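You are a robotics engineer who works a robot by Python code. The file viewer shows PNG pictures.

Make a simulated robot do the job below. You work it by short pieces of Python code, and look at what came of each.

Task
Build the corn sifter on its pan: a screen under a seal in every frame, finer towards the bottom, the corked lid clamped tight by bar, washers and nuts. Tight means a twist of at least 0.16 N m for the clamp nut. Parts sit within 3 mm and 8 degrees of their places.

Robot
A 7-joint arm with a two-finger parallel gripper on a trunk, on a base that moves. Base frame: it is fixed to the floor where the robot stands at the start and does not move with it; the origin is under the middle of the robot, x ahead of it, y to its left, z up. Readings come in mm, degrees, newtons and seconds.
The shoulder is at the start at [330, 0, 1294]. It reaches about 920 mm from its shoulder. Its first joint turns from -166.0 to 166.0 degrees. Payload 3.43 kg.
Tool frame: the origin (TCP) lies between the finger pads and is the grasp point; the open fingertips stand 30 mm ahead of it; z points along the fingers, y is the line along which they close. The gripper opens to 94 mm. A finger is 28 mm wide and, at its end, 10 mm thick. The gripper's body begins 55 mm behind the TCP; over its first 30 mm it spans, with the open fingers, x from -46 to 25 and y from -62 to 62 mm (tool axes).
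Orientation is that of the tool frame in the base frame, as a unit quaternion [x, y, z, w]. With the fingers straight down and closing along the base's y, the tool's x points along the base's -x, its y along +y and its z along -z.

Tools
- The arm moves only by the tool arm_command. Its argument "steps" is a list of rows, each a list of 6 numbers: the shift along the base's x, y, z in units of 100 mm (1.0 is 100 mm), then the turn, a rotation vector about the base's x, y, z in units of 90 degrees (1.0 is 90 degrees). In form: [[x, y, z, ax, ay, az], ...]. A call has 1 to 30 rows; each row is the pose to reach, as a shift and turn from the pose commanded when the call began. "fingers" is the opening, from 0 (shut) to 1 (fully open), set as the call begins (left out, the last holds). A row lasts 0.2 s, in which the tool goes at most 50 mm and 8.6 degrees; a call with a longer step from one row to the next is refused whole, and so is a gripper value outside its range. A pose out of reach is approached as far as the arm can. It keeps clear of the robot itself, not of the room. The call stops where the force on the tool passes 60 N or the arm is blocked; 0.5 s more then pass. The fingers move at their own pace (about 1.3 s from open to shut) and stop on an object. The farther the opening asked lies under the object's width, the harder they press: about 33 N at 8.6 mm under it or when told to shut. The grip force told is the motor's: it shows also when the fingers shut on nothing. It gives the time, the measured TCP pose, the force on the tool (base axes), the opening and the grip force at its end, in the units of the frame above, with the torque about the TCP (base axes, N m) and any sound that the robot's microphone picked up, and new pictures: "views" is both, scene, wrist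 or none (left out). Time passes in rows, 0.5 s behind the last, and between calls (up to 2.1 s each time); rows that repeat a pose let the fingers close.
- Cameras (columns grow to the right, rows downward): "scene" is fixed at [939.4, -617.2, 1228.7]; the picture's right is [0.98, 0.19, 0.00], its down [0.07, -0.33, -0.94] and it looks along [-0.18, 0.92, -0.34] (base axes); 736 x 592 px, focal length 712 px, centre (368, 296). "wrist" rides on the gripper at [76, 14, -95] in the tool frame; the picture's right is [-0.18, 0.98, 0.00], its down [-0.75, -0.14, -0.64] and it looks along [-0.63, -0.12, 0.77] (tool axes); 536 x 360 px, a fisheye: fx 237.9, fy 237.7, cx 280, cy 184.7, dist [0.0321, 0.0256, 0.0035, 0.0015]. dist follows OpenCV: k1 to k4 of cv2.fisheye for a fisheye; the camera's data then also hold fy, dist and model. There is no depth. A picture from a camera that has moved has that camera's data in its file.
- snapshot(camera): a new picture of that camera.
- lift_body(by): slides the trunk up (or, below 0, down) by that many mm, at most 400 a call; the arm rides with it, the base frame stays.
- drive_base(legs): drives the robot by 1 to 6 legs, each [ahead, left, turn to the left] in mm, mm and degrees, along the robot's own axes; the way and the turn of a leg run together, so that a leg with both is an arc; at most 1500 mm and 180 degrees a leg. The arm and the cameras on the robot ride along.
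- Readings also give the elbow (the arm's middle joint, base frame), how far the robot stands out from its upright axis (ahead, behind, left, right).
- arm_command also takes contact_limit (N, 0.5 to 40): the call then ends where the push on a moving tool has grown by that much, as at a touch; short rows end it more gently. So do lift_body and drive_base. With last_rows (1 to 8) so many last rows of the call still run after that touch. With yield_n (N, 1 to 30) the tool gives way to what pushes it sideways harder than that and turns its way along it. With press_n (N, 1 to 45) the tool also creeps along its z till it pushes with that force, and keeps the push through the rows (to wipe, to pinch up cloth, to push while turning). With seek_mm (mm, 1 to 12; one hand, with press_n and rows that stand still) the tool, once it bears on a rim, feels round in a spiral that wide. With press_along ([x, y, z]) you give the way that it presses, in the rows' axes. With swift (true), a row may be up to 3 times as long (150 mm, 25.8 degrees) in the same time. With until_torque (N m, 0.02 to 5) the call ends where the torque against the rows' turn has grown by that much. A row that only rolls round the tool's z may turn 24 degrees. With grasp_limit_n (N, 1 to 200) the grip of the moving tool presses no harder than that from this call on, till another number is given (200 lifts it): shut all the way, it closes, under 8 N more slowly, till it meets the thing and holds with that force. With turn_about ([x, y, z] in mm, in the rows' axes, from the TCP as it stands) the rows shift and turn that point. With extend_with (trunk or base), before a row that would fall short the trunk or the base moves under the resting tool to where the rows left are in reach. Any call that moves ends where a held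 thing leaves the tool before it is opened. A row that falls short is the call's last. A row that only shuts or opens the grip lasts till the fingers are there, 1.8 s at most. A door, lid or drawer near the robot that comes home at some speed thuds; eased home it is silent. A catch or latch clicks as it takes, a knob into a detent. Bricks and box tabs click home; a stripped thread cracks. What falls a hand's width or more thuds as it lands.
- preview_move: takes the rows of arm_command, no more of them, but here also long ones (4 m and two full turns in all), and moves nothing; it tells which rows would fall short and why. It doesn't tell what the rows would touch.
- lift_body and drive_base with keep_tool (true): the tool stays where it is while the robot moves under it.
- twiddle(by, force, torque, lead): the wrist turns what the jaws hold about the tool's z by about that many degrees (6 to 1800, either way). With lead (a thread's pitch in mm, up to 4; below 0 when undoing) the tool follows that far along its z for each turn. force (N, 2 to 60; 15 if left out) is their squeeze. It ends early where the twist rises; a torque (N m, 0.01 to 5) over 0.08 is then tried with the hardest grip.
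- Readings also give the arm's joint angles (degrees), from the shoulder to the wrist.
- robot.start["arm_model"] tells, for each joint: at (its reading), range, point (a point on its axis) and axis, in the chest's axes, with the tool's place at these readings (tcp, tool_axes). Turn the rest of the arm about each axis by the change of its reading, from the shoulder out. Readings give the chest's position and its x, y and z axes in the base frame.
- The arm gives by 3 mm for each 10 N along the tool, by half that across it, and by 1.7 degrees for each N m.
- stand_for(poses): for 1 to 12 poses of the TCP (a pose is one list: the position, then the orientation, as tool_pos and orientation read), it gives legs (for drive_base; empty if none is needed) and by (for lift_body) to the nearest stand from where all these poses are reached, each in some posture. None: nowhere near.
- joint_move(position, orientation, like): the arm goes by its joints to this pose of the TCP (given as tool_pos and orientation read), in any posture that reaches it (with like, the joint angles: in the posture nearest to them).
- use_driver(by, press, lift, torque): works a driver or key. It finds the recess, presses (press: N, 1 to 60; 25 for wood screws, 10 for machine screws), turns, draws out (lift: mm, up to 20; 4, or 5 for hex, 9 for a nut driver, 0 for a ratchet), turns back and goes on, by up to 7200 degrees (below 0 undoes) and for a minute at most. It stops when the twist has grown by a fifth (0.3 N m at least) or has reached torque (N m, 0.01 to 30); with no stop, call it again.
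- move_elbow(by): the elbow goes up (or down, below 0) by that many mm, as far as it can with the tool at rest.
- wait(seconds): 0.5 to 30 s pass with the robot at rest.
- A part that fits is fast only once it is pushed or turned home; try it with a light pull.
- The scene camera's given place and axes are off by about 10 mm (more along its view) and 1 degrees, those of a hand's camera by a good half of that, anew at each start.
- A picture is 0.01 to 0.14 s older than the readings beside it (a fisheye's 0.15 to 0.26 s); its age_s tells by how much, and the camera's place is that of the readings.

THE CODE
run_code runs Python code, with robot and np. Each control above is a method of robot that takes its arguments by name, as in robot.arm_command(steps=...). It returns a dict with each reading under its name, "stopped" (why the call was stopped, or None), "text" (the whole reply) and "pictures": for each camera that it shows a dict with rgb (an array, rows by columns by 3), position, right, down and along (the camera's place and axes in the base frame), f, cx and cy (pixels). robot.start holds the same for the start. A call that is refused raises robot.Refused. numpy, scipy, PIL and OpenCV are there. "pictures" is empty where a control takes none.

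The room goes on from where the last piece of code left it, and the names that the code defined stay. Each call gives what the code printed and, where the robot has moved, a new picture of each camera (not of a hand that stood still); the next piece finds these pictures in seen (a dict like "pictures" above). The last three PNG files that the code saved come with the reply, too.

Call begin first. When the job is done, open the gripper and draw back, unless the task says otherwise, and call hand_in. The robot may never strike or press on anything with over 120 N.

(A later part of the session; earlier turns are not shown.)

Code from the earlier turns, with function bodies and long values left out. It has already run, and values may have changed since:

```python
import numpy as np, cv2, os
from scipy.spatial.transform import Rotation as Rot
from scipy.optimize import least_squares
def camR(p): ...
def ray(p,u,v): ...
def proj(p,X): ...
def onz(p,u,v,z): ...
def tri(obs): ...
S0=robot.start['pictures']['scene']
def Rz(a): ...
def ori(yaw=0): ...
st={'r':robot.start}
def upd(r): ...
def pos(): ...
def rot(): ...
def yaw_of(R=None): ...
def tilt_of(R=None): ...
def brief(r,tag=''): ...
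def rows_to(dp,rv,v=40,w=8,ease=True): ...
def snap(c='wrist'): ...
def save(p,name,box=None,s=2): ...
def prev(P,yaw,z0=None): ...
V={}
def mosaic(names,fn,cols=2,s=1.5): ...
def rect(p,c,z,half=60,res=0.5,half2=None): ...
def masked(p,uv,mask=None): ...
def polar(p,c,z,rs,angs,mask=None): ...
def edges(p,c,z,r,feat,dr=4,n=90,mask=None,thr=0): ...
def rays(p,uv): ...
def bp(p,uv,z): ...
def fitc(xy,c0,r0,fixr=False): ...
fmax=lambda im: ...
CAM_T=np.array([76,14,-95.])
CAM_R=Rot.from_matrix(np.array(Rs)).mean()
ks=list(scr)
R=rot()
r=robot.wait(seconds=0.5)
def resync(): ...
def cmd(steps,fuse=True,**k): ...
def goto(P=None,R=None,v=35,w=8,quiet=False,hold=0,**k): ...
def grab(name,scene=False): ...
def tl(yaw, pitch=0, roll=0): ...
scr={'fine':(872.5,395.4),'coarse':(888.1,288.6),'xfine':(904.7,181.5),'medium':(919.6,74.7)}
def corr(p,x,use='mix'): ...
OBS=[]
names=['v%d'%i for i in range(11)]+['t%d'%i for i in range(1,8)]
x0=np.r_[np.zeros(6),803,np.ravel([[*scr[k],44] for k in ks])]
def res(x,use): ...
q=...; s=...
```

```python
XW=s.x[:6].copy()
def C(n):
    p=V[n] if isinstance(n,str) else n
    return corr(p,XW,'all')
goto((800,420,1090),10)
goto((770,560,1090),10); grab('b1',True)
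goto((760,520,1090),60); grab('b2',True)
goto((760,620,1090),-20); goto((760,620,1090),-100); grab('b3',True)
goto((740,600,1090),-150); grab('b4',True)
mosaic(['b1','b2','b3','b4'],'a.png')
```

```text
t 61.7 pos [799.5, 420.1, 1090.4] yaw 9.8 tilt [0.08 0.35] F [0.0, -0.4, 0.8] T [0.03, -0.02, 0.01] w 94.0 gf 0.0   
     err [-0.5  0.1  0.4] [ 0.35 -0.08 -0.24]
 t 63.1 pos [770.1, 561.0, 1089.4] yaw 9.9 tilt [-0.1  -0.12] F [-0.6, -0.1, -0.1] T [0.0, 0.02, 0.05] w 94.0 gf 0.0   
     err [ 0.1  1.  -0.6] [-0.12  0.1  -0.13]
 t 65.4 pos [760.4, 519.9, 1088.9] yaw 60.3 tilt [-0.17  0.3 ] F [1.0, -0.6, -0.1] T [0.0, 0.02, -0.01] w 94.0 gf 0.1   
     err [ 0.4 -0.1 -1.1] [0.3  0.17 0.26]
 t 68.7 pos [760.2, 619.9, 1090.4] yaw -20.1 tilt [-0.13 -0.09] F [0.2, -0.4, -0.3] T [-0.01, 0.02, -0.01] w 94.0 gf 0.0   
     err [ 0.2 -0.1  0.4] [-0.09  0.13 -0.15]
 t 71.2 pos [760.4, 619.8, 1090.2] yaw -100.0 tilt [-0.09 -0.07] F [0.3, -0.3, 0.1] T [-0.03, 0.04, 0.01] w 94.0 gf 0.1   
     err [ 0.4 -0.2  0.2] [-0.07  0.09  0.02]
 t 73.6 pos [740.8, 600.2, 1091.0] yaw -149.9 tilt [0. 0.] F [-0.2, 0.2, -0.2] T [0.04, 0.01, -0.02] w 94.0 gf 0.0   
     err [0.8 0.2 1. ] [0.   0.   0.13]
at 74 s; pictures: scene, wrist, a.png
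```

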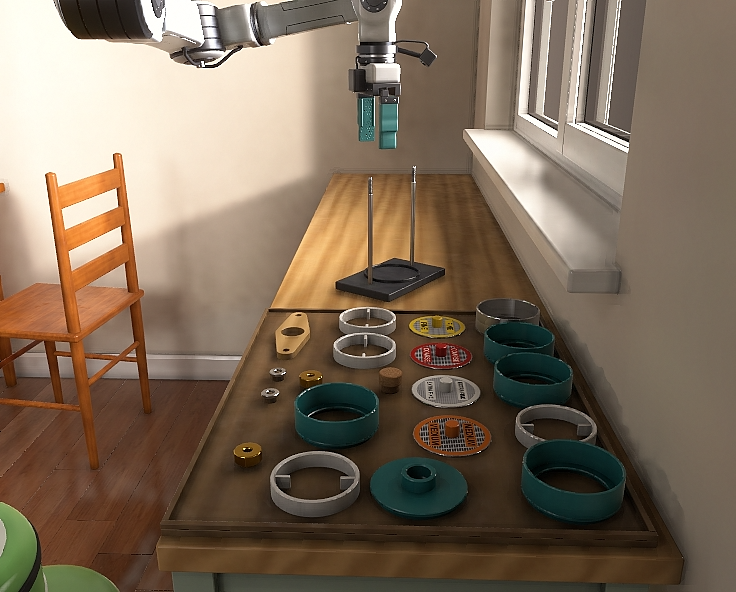

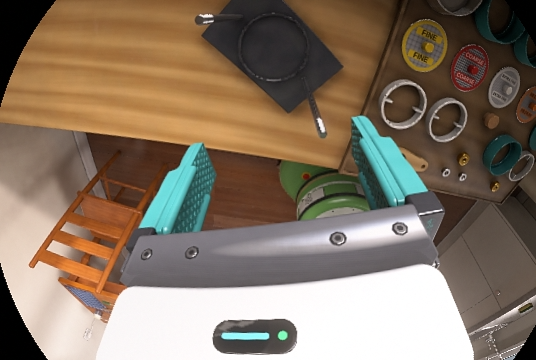

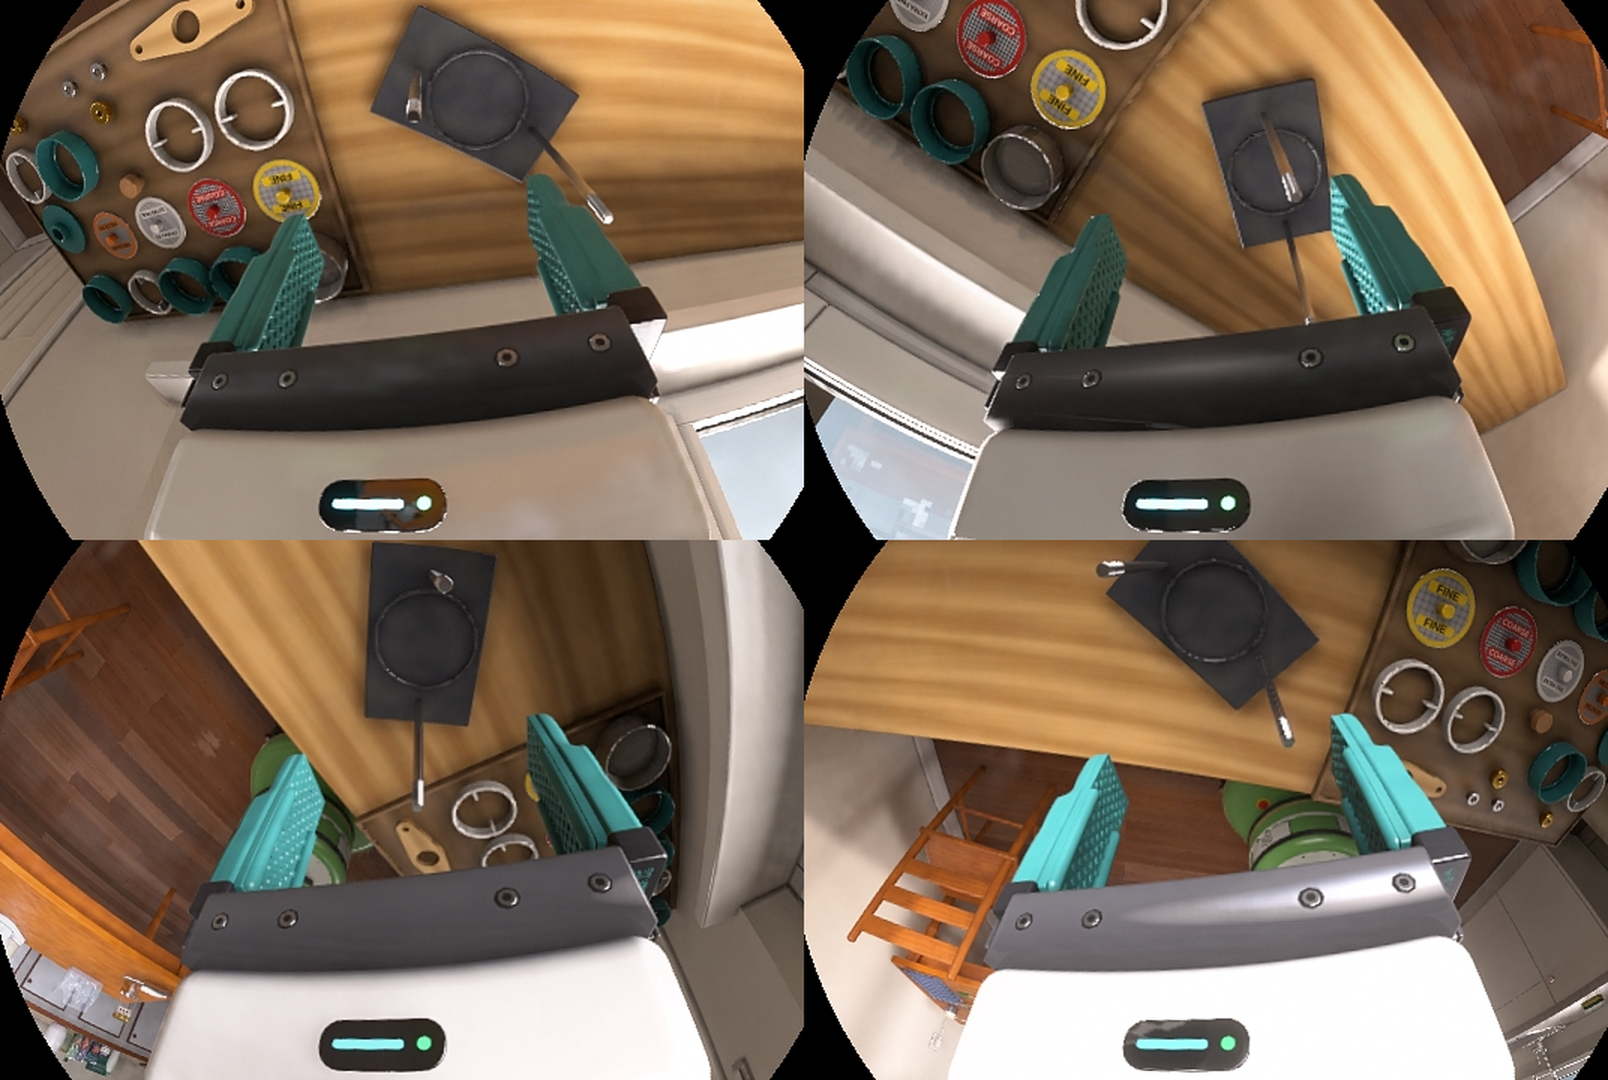

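```python
def m2(u,v,col,row): return ((u+0.5)/1.5-0.5-536*col,(v+0.5)/1.5-0.5-360*row)
b1,b2,b3,b4=[C(n) for n in ('b1','b2','b3','b4')]
P={}
P['rod1top']=tri([(b1,*m2(414,117,0,0)),(b2,*m2(1294,197,1,0)),(b3,*m2(419,806,0,1)),(b4,*m2(1287,741,1,1))])
P['rod2top']=tri([(b1,*m2(608,217,0,0)),(b3,*m2(445,583,0,1)),(b4,*m2(1103,569,1,1))])
P['c1']=tri([(b1,*m2(420,5,0,0)),(b2,*m2(1313,80,1,0)),(b3,*m2(366,717,0,1)),(b4,*m2(1238,709,1,1))])
P['c2']=tri([(b1,*m2(372,110,0,0)),(b2,*m2(1203,103,1,0)),(b3,*m2(468,725,0,1)),(b4,*m2(1318,640,1,1))])
P['c3']=tri([(b1,*m2(524,183,0,0)),(b2,*m2(1243,247,1,0)),(b3,*m2(495,556,0,1))])
P['c4']=tri([(b1,*m2(578,97,0,0)),(b4,*m2(1107,593,1,1))])
P['sill']=tri([(b1,*m2(145,362,0,0)),(b3,*m2(706,927,0,1))])
for k,v in P.items(): print(k,v[0],np.round(v[1],1))
c=np.mean([P[k][0] for k in ('c1','c2','c3','c4')],0);print(c)
mosaic([rect(q,c,c[2],110,0.4)[0] for q in (b1,b2,b3,b4)],'a.png',2,1.3)
```

```text
rod1top [ 737.5   558.24 1008.04] [0.6 0.6 0.4 0.5]
rod2top [ 796.61  681.24 1007.86] [0.5 0.5 0.7]
c1 [673.13 560.27 816.8 ] [1.9 1.  0.8 1.3]
c2 [778.08 508.78 813.48] [1.8 1.1 0.7 0.6]
c3 [859.86 678.37 818.43] [2.9 2.3 2. ]
c4 [755.89 727.77 820.52] [0. 0.]
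sill [1057.84  153.14  956.85] [10.8 10.8]
[766.74 618.8  817.31]
at 74 s; pictures: a.png
```

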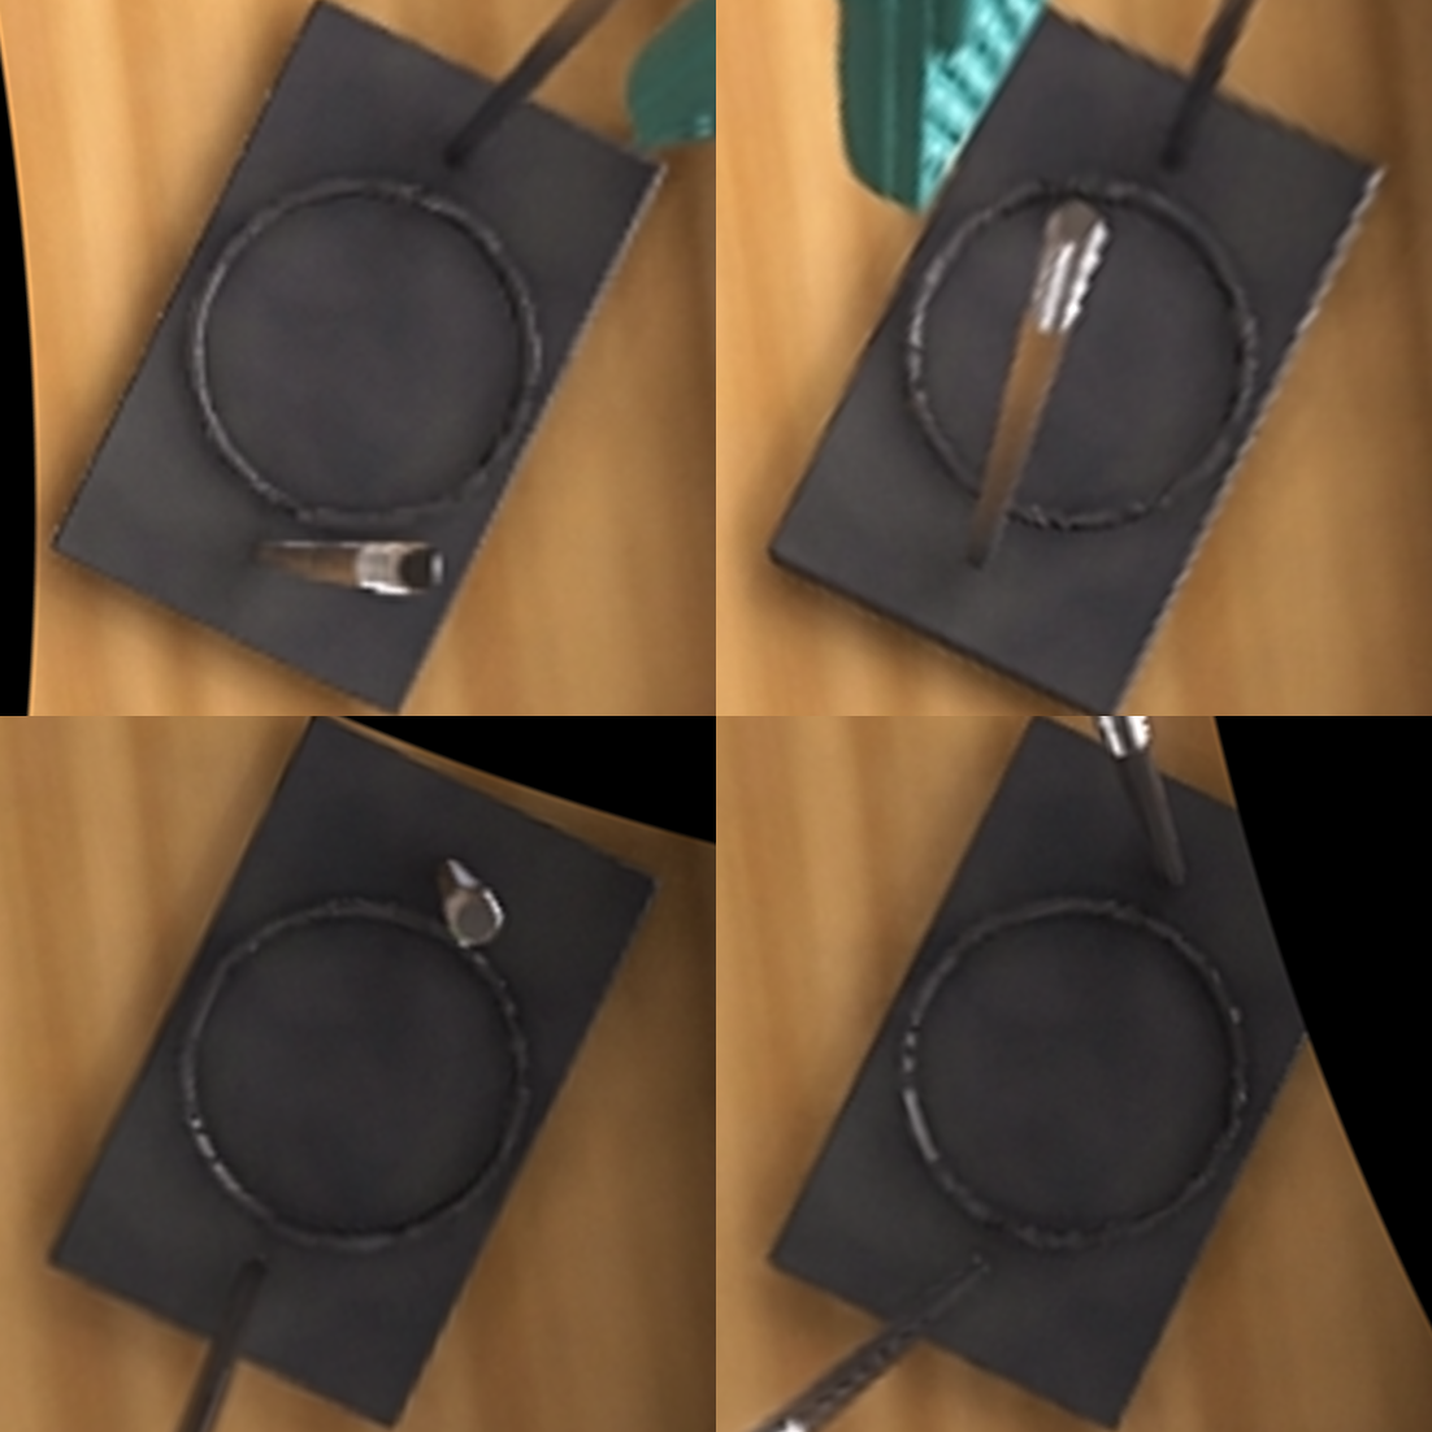

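```python
ROD1=P['rod1top'][0].copy(); ROD2=P['rod2top'][0].copy()
goto((780,480,1090),-70,quiet=True);goto((800,330,1090),10,quiet=True)
goto((730,150,1000),10,quiet=True)
goto((700,140,875),10); grab('h1',True); print(st['r']['elbow'],st['r']['joint angles'])
goto((730,-30,885),10); grab('h2',True)
goto((790,60,900),10); grab('h3',True)
goto((890,-30,890),10); grab('h4',True)
mosaic(['h1','h2','h3','h4'],'a.png',s=1.8)
```

```text
t 82.1 pos [698.4, 140.7, 873.1] yaw 9.9 tilt [ 0.12 -0.1 ] F [-0.4, 0.7, -0.4] T [0.03, 0.03, -0.04] w 94.0 gf 0.0   
     err [-1.6  0.7 -1.9] [-0.1  -0.12 -0.13]
[706.8, 468.8, 1109.2] [-24.0, 64.3, 114.6, 128.1, -55.0, -88.3, -95.2]
 t 84.1 pos [730.6, -30.0, 884.4] yaw 10.0 tilt [0.11 0.01] F [-0.9, -0.5, -0.3] T [0.02, 0.02, 0.03] w 94.0 gf 0.0   
     err [ 0.6  0.  -0.6] [ 0.01 -0.11 -0.02]
 t 85.8 pos [790.3, 60.4, 900.9] yaw 9.9 tilt [ 0.02 -0.23] F [-0.4, 0.4, 0.4] T [0.02, -0.01, 0.01] w 94.0 gf 0.1   
     err [0.3 0.4 0.9] [-0.23 -0.02 -0.13]
 t 87.5 pos [889.2, -31.0, 890.0] yaw 10.0 tilt [-0.11 -0.01] F [0.4, -0.3, 0.0] T [0.01, 0.01, 0.01] w 94.0 gf 0.0   
     err [-0.8 -1.   0. ] [-0.01  0.11 -0.02]
at 88 s; pictures: scene, wrist, a.png
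```

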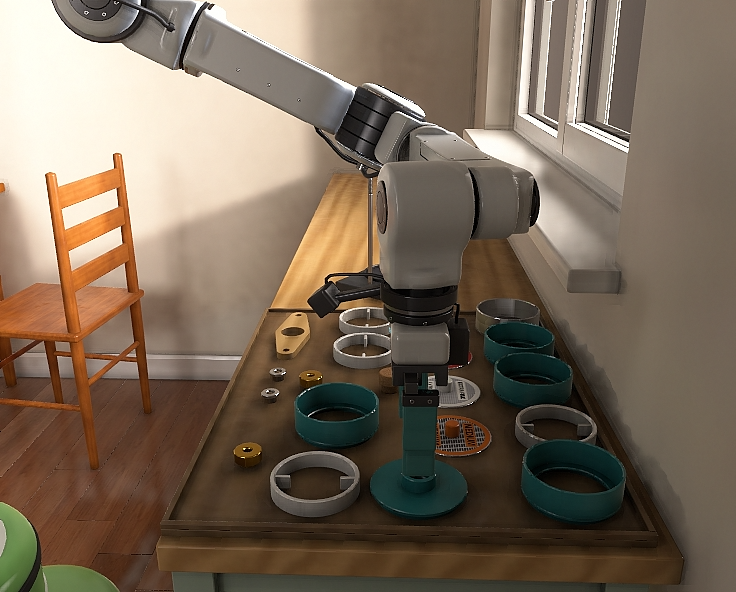

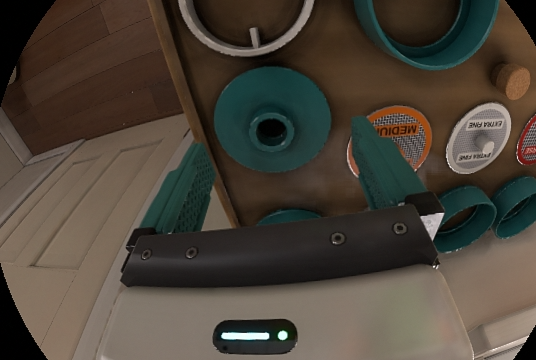

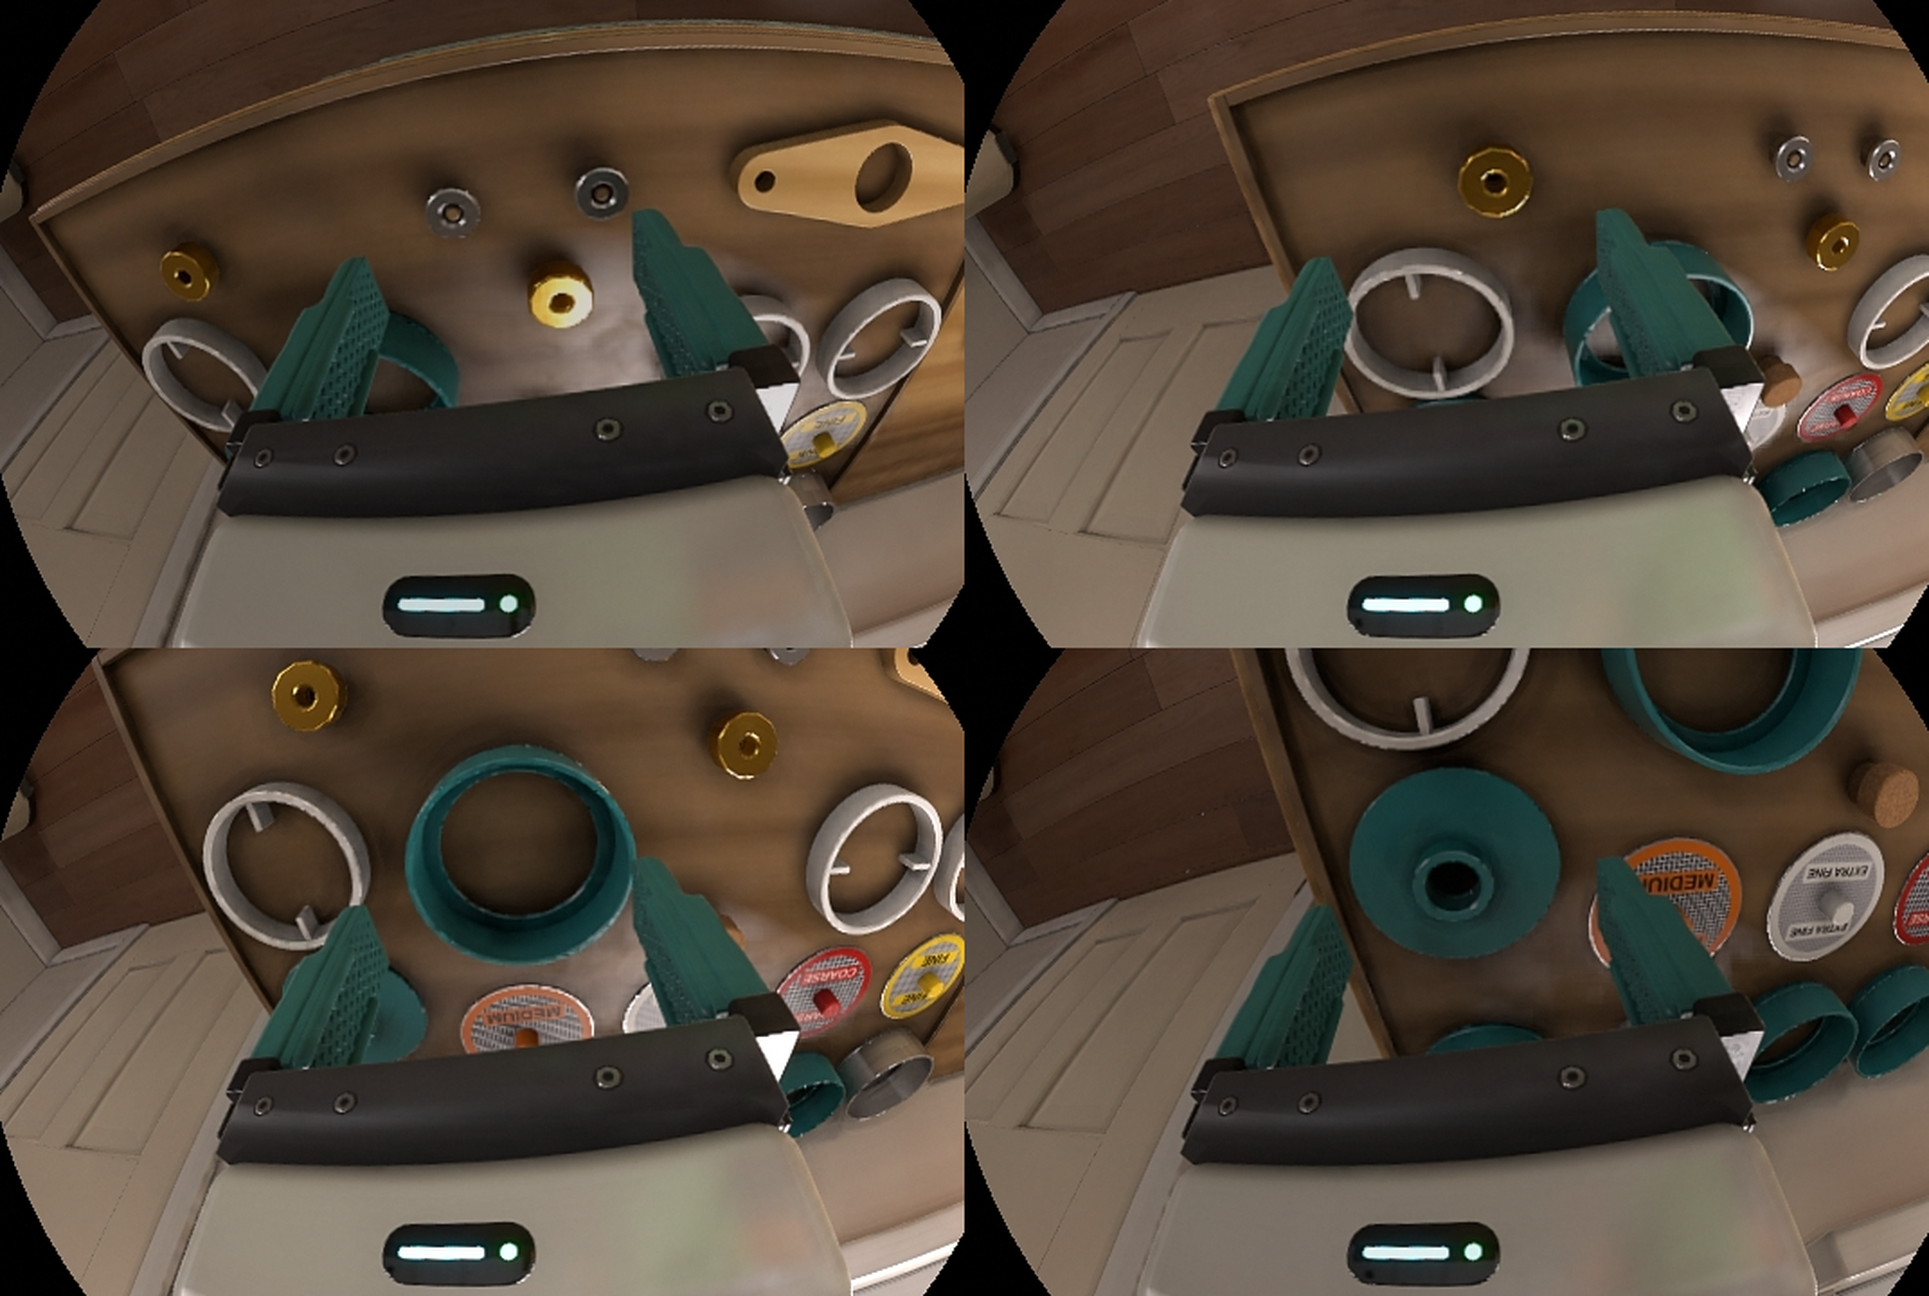

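```python
print(st['r']['elbow'],st['r']['joint angles'])
goto((880,0,950),10)
r=upd(robot.move_elbow(by=200)); print(r['text'])
sc=np.mean([V[n]['rgb'].astype(float) for n in ('b1_s','b2_s','b3_s','b4_s','v0_s')]+[S0['rgb']],0).astype(np.uint8)
SC0=sc
save(sc,'a.png',(220,355,340,475),8)
save(V['h1'],'b.png',(220,80,360,200),8)
```

```text
[802.1, 287.6, 1122.2] [11.4, 64.1, 88.4, 82.3, -64.0, -88.0, -78.8]
 t 88.8 pos [879.3, 0.2, 949.7] yaw 10.0 tilt [ 0.12 -0.1 ] F [-0.4, -0.8, 0.1] T [0.02, -0.01, -0.01] w 94.0 gf 0.0   
     err [-0.7  0.2 -0.3] [-0.1  -0.12 -0.02]
time: 90.6
tool_pos: [879.5, 0.1, 949.7]
orientation: [-0.087, 0.996, 0.0, 0.001]
force: [-1.0, -0.1, -0.2]
ft_torque: [0.01, 0.03, 0.01]
grip_width: 94.0
grip_force: 0.0
joint angles: [16.7, 103.0, 127.1, 91.8, -104.8, -53.4, -84.3]
elbow: [832.5, 267.3, 1344.9]
trunk travel left (down, up): [-480.0, 130.0]
robot x, y, heading: [160.7, 108.3, 24.8]
stands out: [755.0, 450.0, 310.0, 461.0]
chest position: [466.4, 245.1, 1282.0]
chest axes: [[0.9067, 0.4217, -0.0002], [-0.4217, 0.9067, 0.0001], [0.0002, 0.0, 1.0]]
at 91 s; pictures: scene, wrist, a.png, b.png
```

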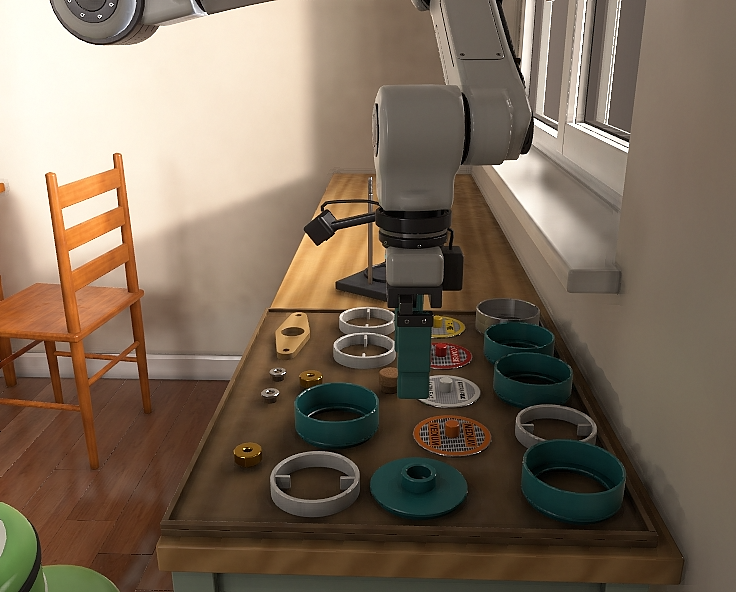

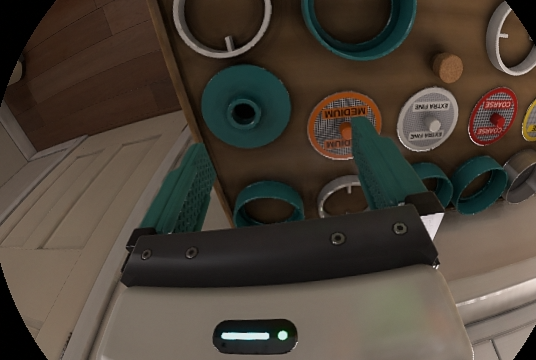

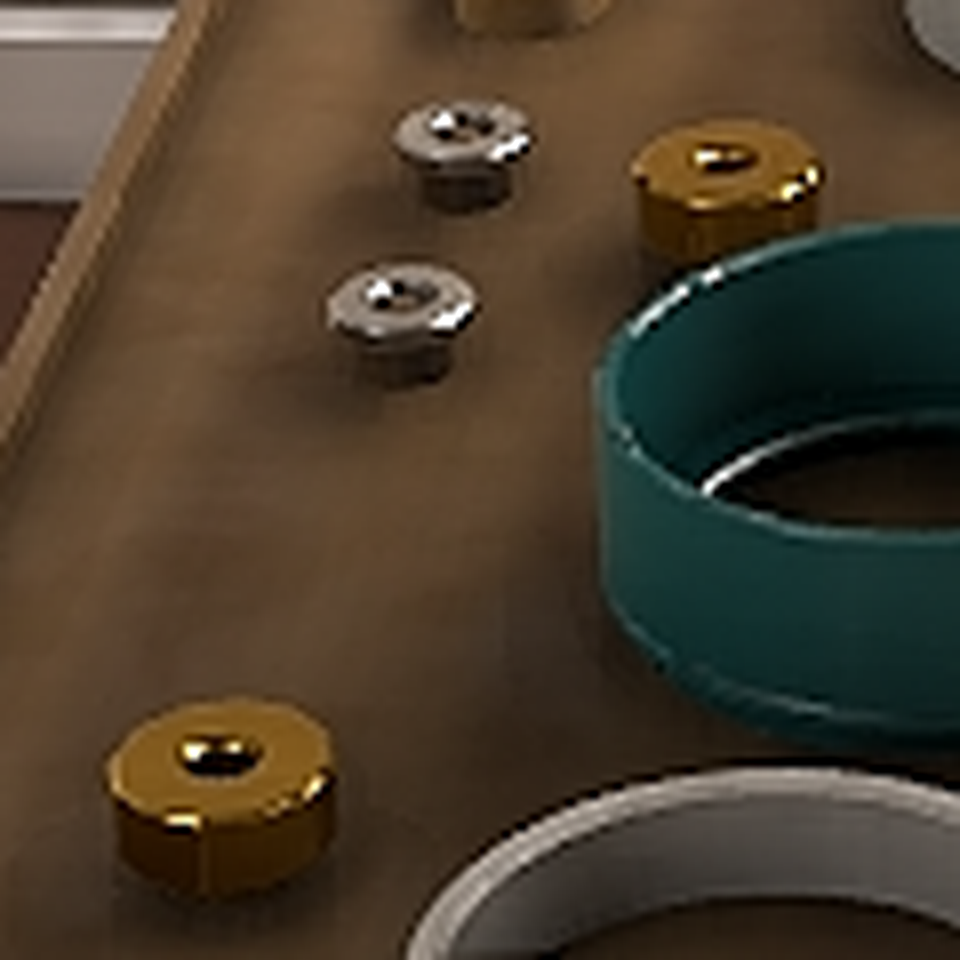

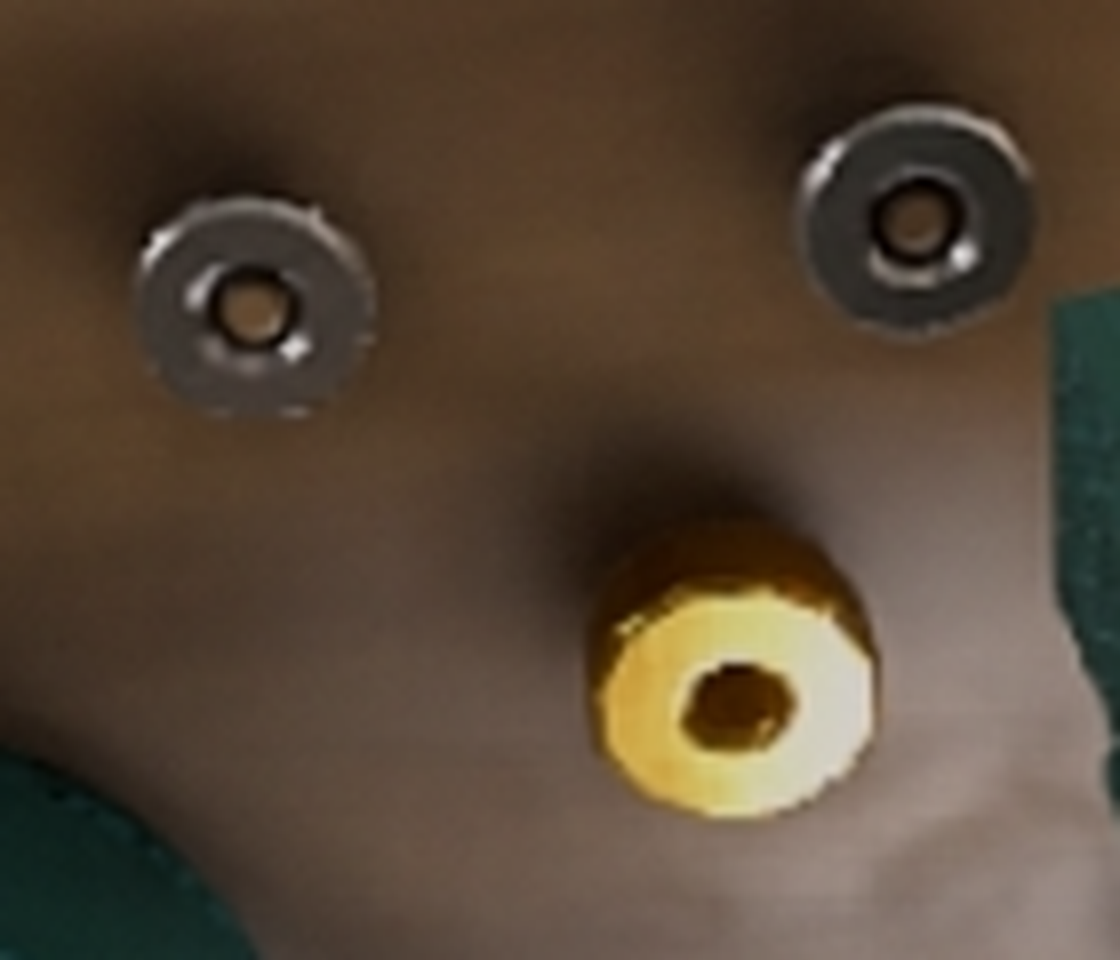

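```python
resync()
scr={k:s.x[7+3*i:9+3*i].copy() for i,k in enumerate(ks)}; ZS=s.x[6]
SP=dict(S0); SP['rgb']=SC0
def corrS(p,x):
    q=dict(p); Rc=camR(S0).T; U,_,Vt=np.linalg.svd(Rc); Rc=U@Vt
    q['position']=np.array(S0['position'])+Rc@x[:3]; Rc=Rc@Rot.from_rotvec(np.radians(x[3:6])).as_matrix()
    q['right'],q['down'],q['along']=Rc.T; return q
ims=[]
for (u,v) in [(370,180),(414,169)]:
    ims.append(cv2.resize(SC0[v-12:v+24,u-12:u+12],None,fx=16,fy=16,interpolation=cv2.INTER_CUBIC))
mosaic(ims,'a.png',2,1)
pts=[(ROD1,(370,177)),(ROD2,(414,165.5)),(np.r_[scr['fine'],ZS],(436.7,326.5)),(np.r_[scr['coarse'],ZS],(441,355.5)),(np.r_[scr['xfine'],ZS],(446,391)),(np.r_[scr['medium'],ZS],(452.3,435))]
def rs0(x): 
    q=corrS(SP,x); return np.r_[np.concatenate([proj(q,X)[0]-uv for X,uv in pts]),x[:3]/12*.5,x[3:]*.5]
s2=least_squares(rs0,np.zeros(6)); print(s2.x,s2.fun)
XS=s2.x
for it in range(2):
    q=corrS(SP,XS); E={k:edges(q,scr[k],ZS,44.2,fmax,dr=4,thr=0.3) for k in ks}
    def rs1(x):
        q=corrS(SP,x); o=[]
        for k in ks:
            X=bp(q,E[k],ZS); a=np.arctan2(X[:,1]-scr[k][1],X[:,0]-scr[k][0])
            Y=np.stack([scr[k][0]+x[6]*np.cos(a),scr[k][1]+x[6]*np.sin(a),np.full(len(a),ZS)],1)
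            o.append((proj(q,Y)-E[k]).ravel()*0.4)
        o+=[proj(q,X)[0]-uv for X,uv in pts[:2]]
        return np.r_[np.concatenate(o),x[:3]/12*.5,x[3:6]*.5]
    s2=least_squares(rs1,np.r_[XS,44.2],loss='soft_l1',f_scale=0.3); XS=s2.x[:6]; print(s2.x,np.std(s2.fun),s2.fun[-10:-6])
```

```text
[ 9.7   9.3  -7.94  0.21  0.71 -0.1 ] [ 0.14 -0.41 -0.26  0.76  0.19 -0.42 -0.17 -0.37  0.28 -0.19 -0.17  0.59  0.4   0.39 -0.33  0.11  0.36 -0.05]
[  8.75   4.29 -21.99  -0.04   0.71  -0.01  44.14] 0.15256447714054067 [ 0.39  0.74 -0.49  1.6 ]
[  9.14   4.7  -21.48  -0.02   0.7    0.01  44.13] 0.14488901873379142 [ 0.33  0.7  -0.52  1.57]
at 91 s; pictures: a.png
```

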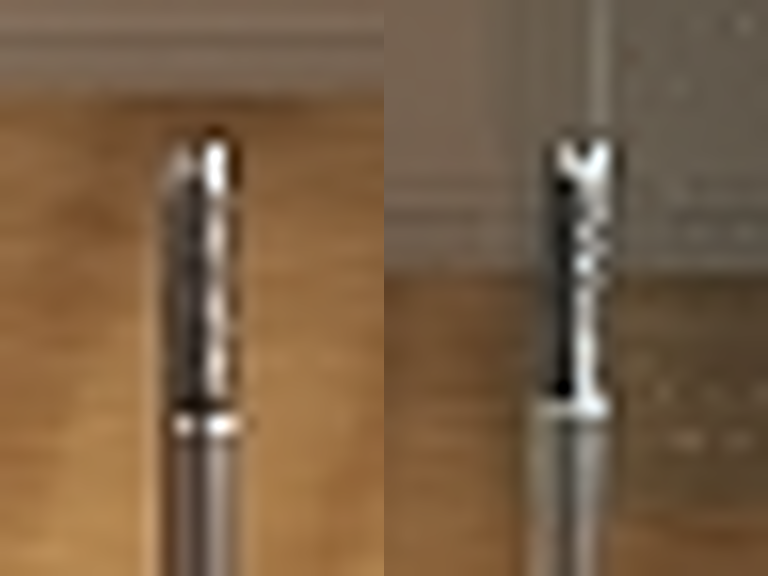

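```python
SS=corrS(SP,XS)
for n,uv,z in [('table nr',(683,558),803),('table fr',(471,174),803),('wall/table',(560,337),803),('tray nr',(657,535),818),('tray fr',(540,312),818)]:
    print(n,onz(SS,*uv,z))
a=onz(SS,683,558,803);b=onz(SS,471,174,803); WD=(b-a)/np.linalg.norm(b-a); WN=np.array([WD[1],-WD[0],0]); print(WD,WN,WN@a)
# sill end meets wall at (620,269)
o,d=ray(SS,620,269); t=(WN@a+5-WN@o)/(WN@d); X=o+t*d; print('sill at wall',X); 
print('sill front',onz(SS,569,269,X[2]),WN@onz(SS,569,269,X[2]),onz(SS,464,130,X[2]),WN@onz(SS,464,130,X[2]))
print(tri([(SS,569,270),(C('v5'),62/1.5,372/1.5)]), tri([(SS,569,270),(C('b1'),145/1.5,365/1.5)]))
AM=robot.start['arm_model']
def fk(J,chest=None,axes=None):
    chest=np.array(st['r']['chest position']) if chest is None else chest; A=np.array(st['r']['chest axes']).T if axes is None else axes
    R=Rot.identity(); t=np.zeros(3); pts=[];axs=[]
    for j in range(7):
        p=R.apply(AM['point'][j])+t; a=R.apply(AM['axis'][j]); pts.append(p); axs.append(a)
        dR=Rot.from_rotvec(a/np.linalg.norm(a)*np.radians(J[j]-AM['at'][j])); R=dR*R; t=dR.apply(t-p)+p
    pts.append(R.apply(AM['tcp'])+t)
    return np.array(pts)@A.T+chest, np.array(axs)@A.T
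pp,aa=fk(st['r']['joint angles']); print(pp,aa,pos())
save(V['h4_s'],'a.png',(250,60,640,520),2.5)
```

```text
table nr [1134.23  -83.65  803.  ]
table fr [ 861.27 1790.4   803.  ]
wall/table [1061.52  405.06  803.  ]
tray nr [1111.94  -75.7   818.  ]
tray fr [1032.95  468.09  818.  ]
[-0.14  0.99  0.  ] [0.99 0.14 0.  ] 1110.3331755969593
sill at wall [1098.86  193.87  980.64]
sill front [1040.41  182.35  980.64] 1055.824761582534 [ 844.63 1511.05  980.64] 1053.6036545393927
(array([1040.55,  171.88,  988.44]), [np.float64(5.693285183833918), np.float64(5.693285183833508)]) (array([1036.  ,  184.59,  972.94]), [np.float64(7.403409775690966), np.float64(7.40340977569095)])
[[ 466.15  244.97 1382.3 ]
 [ 466.13  244.99 1282.3 ]
 [ 573.47  260.52 1307.29]
 [ 833.25  267.84 1343.71]
 [ 892.62  190.72 1288.84]
 [ 879.33    0.17 1155.72]
 [ 879.44    0.06 1085.72]
 [ 879.65   -0.17  950.72]] [[-0.    0.   -1.  ]
 [ 0.14 -0.99 -0.  ]
 [ 0.96  0.14  0.23]
 [ 0.09  0.62 -0.78]
 [ 0.22 -0.77 -0.59]
 [-0.96 -0.27 -0.  ]
 [ 0.   -0.   -1.  ]] [879.5   0.1 949.7]
at 91 s; pictures: a.png
```

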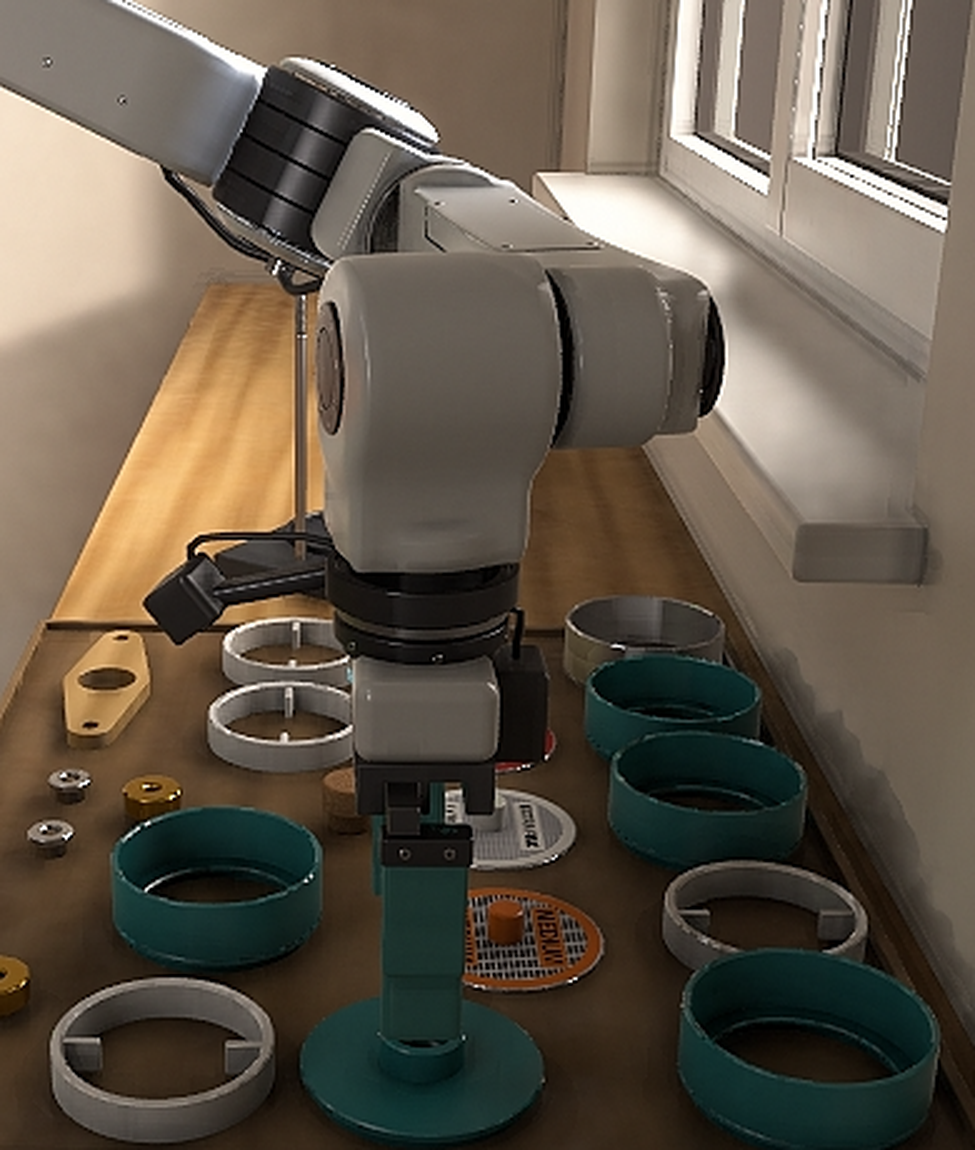

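```python
def clear():
    pp,aa=fk(st['r']['joint angles']); w=pp[5]; tip=w-aa[5]*120
    seg=lambda a,b:[a+(b-a)*t for t in np.linspace(0,1,20)]
    out={}
    out['wall']=1110-max(WN@tip+38*np.sqrt(1-(WN@aa[5])**2),WN@pp[3]+60,WN@(pp[4]-aa[5]*60)+40)
    body=seg(pp[1],pp[3])+seg(pp[3],pp[4])+seg(pp[4],w-aa[5]*85)+seg(w,tip)
    out['rod']=min(np.linalg.norm(b-r) for b in body for r in (ROD1,ROD2))-45
    return {k:int(v) for k,v in out.items()},st['r']['elbow'],st['r']['joint angles']
print(clear())
goto((950,0,930),10); print(clear()); grab('r1',True)
goto((950,110,920),60); print(clear()); grab('r2',True)
goto((935,250,920),80); print(clear()); grab('r3',True)
goto((915,380,920),80); print(clear()); grab('r4',True)
mosaic(['r1','r2','r3','r4'],'a.png',s=1.5)
```

```text
({'wall': 99, 'rod': 389}, [832.5, 267.3, 1344.9], [16.7, 103.0, 127.1, 91.8, -104.8, -53.4, -84.3])
 t 91.7 pos [950.6, 1.6, 930.8] yaw 9.9 tilt [-0.33 -0.14] F [-0.7, -0.5, 0.0] T [-0.02, 0.0, 0.0] w 94.0 gf 0.0   
     err [0.6 1.6 0.8] [-0.14  0.33 -0.13]
({'wall': 42, 'rod': 372}, [836.7, 262.3, 1301.4], [17.7, 96.6, 126.3, 75.4, -108.3, -57.4, -70.5])
 t 93.9 pos [950.3, 109.9, 920.2] yaw 59.9 tilt [-0.1  -0.06] F [-0.4, 0.6, -0.1] T [0.01, -0.02, 0.02] w 94.0 gf 0.1   
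     err [ 0.3 -0.1  0.2] [-0.06  0.1  -0.1 ]
({'wall': 29, 'rod': 322}, [821.1, 354.4, 1302.3], [3.1, 96.2, 125.5, 84.1, -101.6, -55.7, -116.6])
 t 95.9 pos [934.3, 249.0, 920.5] yaw 80.3 tilt [0.1  0.24] F [-0.2, 0.9, 0.8] T [0.03, -0.01, 0.02] w 94.0 gf 0.0   
     err [-0.7 -1.   0.5] [ 0.24 -0.1   0.34]
({'wall': 30, 'rod': 262}, [770.5, 459.5, 1313.5], [-15.2, 98.1, 126.3, 91.9, -98.4, -54.0, -126.8])
 t 97.7 pos [915.6, 380.3, 918.8] yaw 79.9 tilt [0.01 0.16] F [0.3, 0.0, 0.7] T [-0.03, 0.01, 0.0] w 94.0 gf 0.0   
     err [ 0.6  0.3 -1.2] [ 0.16 -0.01 -0.14]
({'wall': 45, 'rod': 190}, [690.9, 537.4, 1309.4], [-32.1, 97.3, 125.0, 91.9, -97.5, -55.0, -110.0])
at 98 s; pictures: scene, wrist, a.png
```

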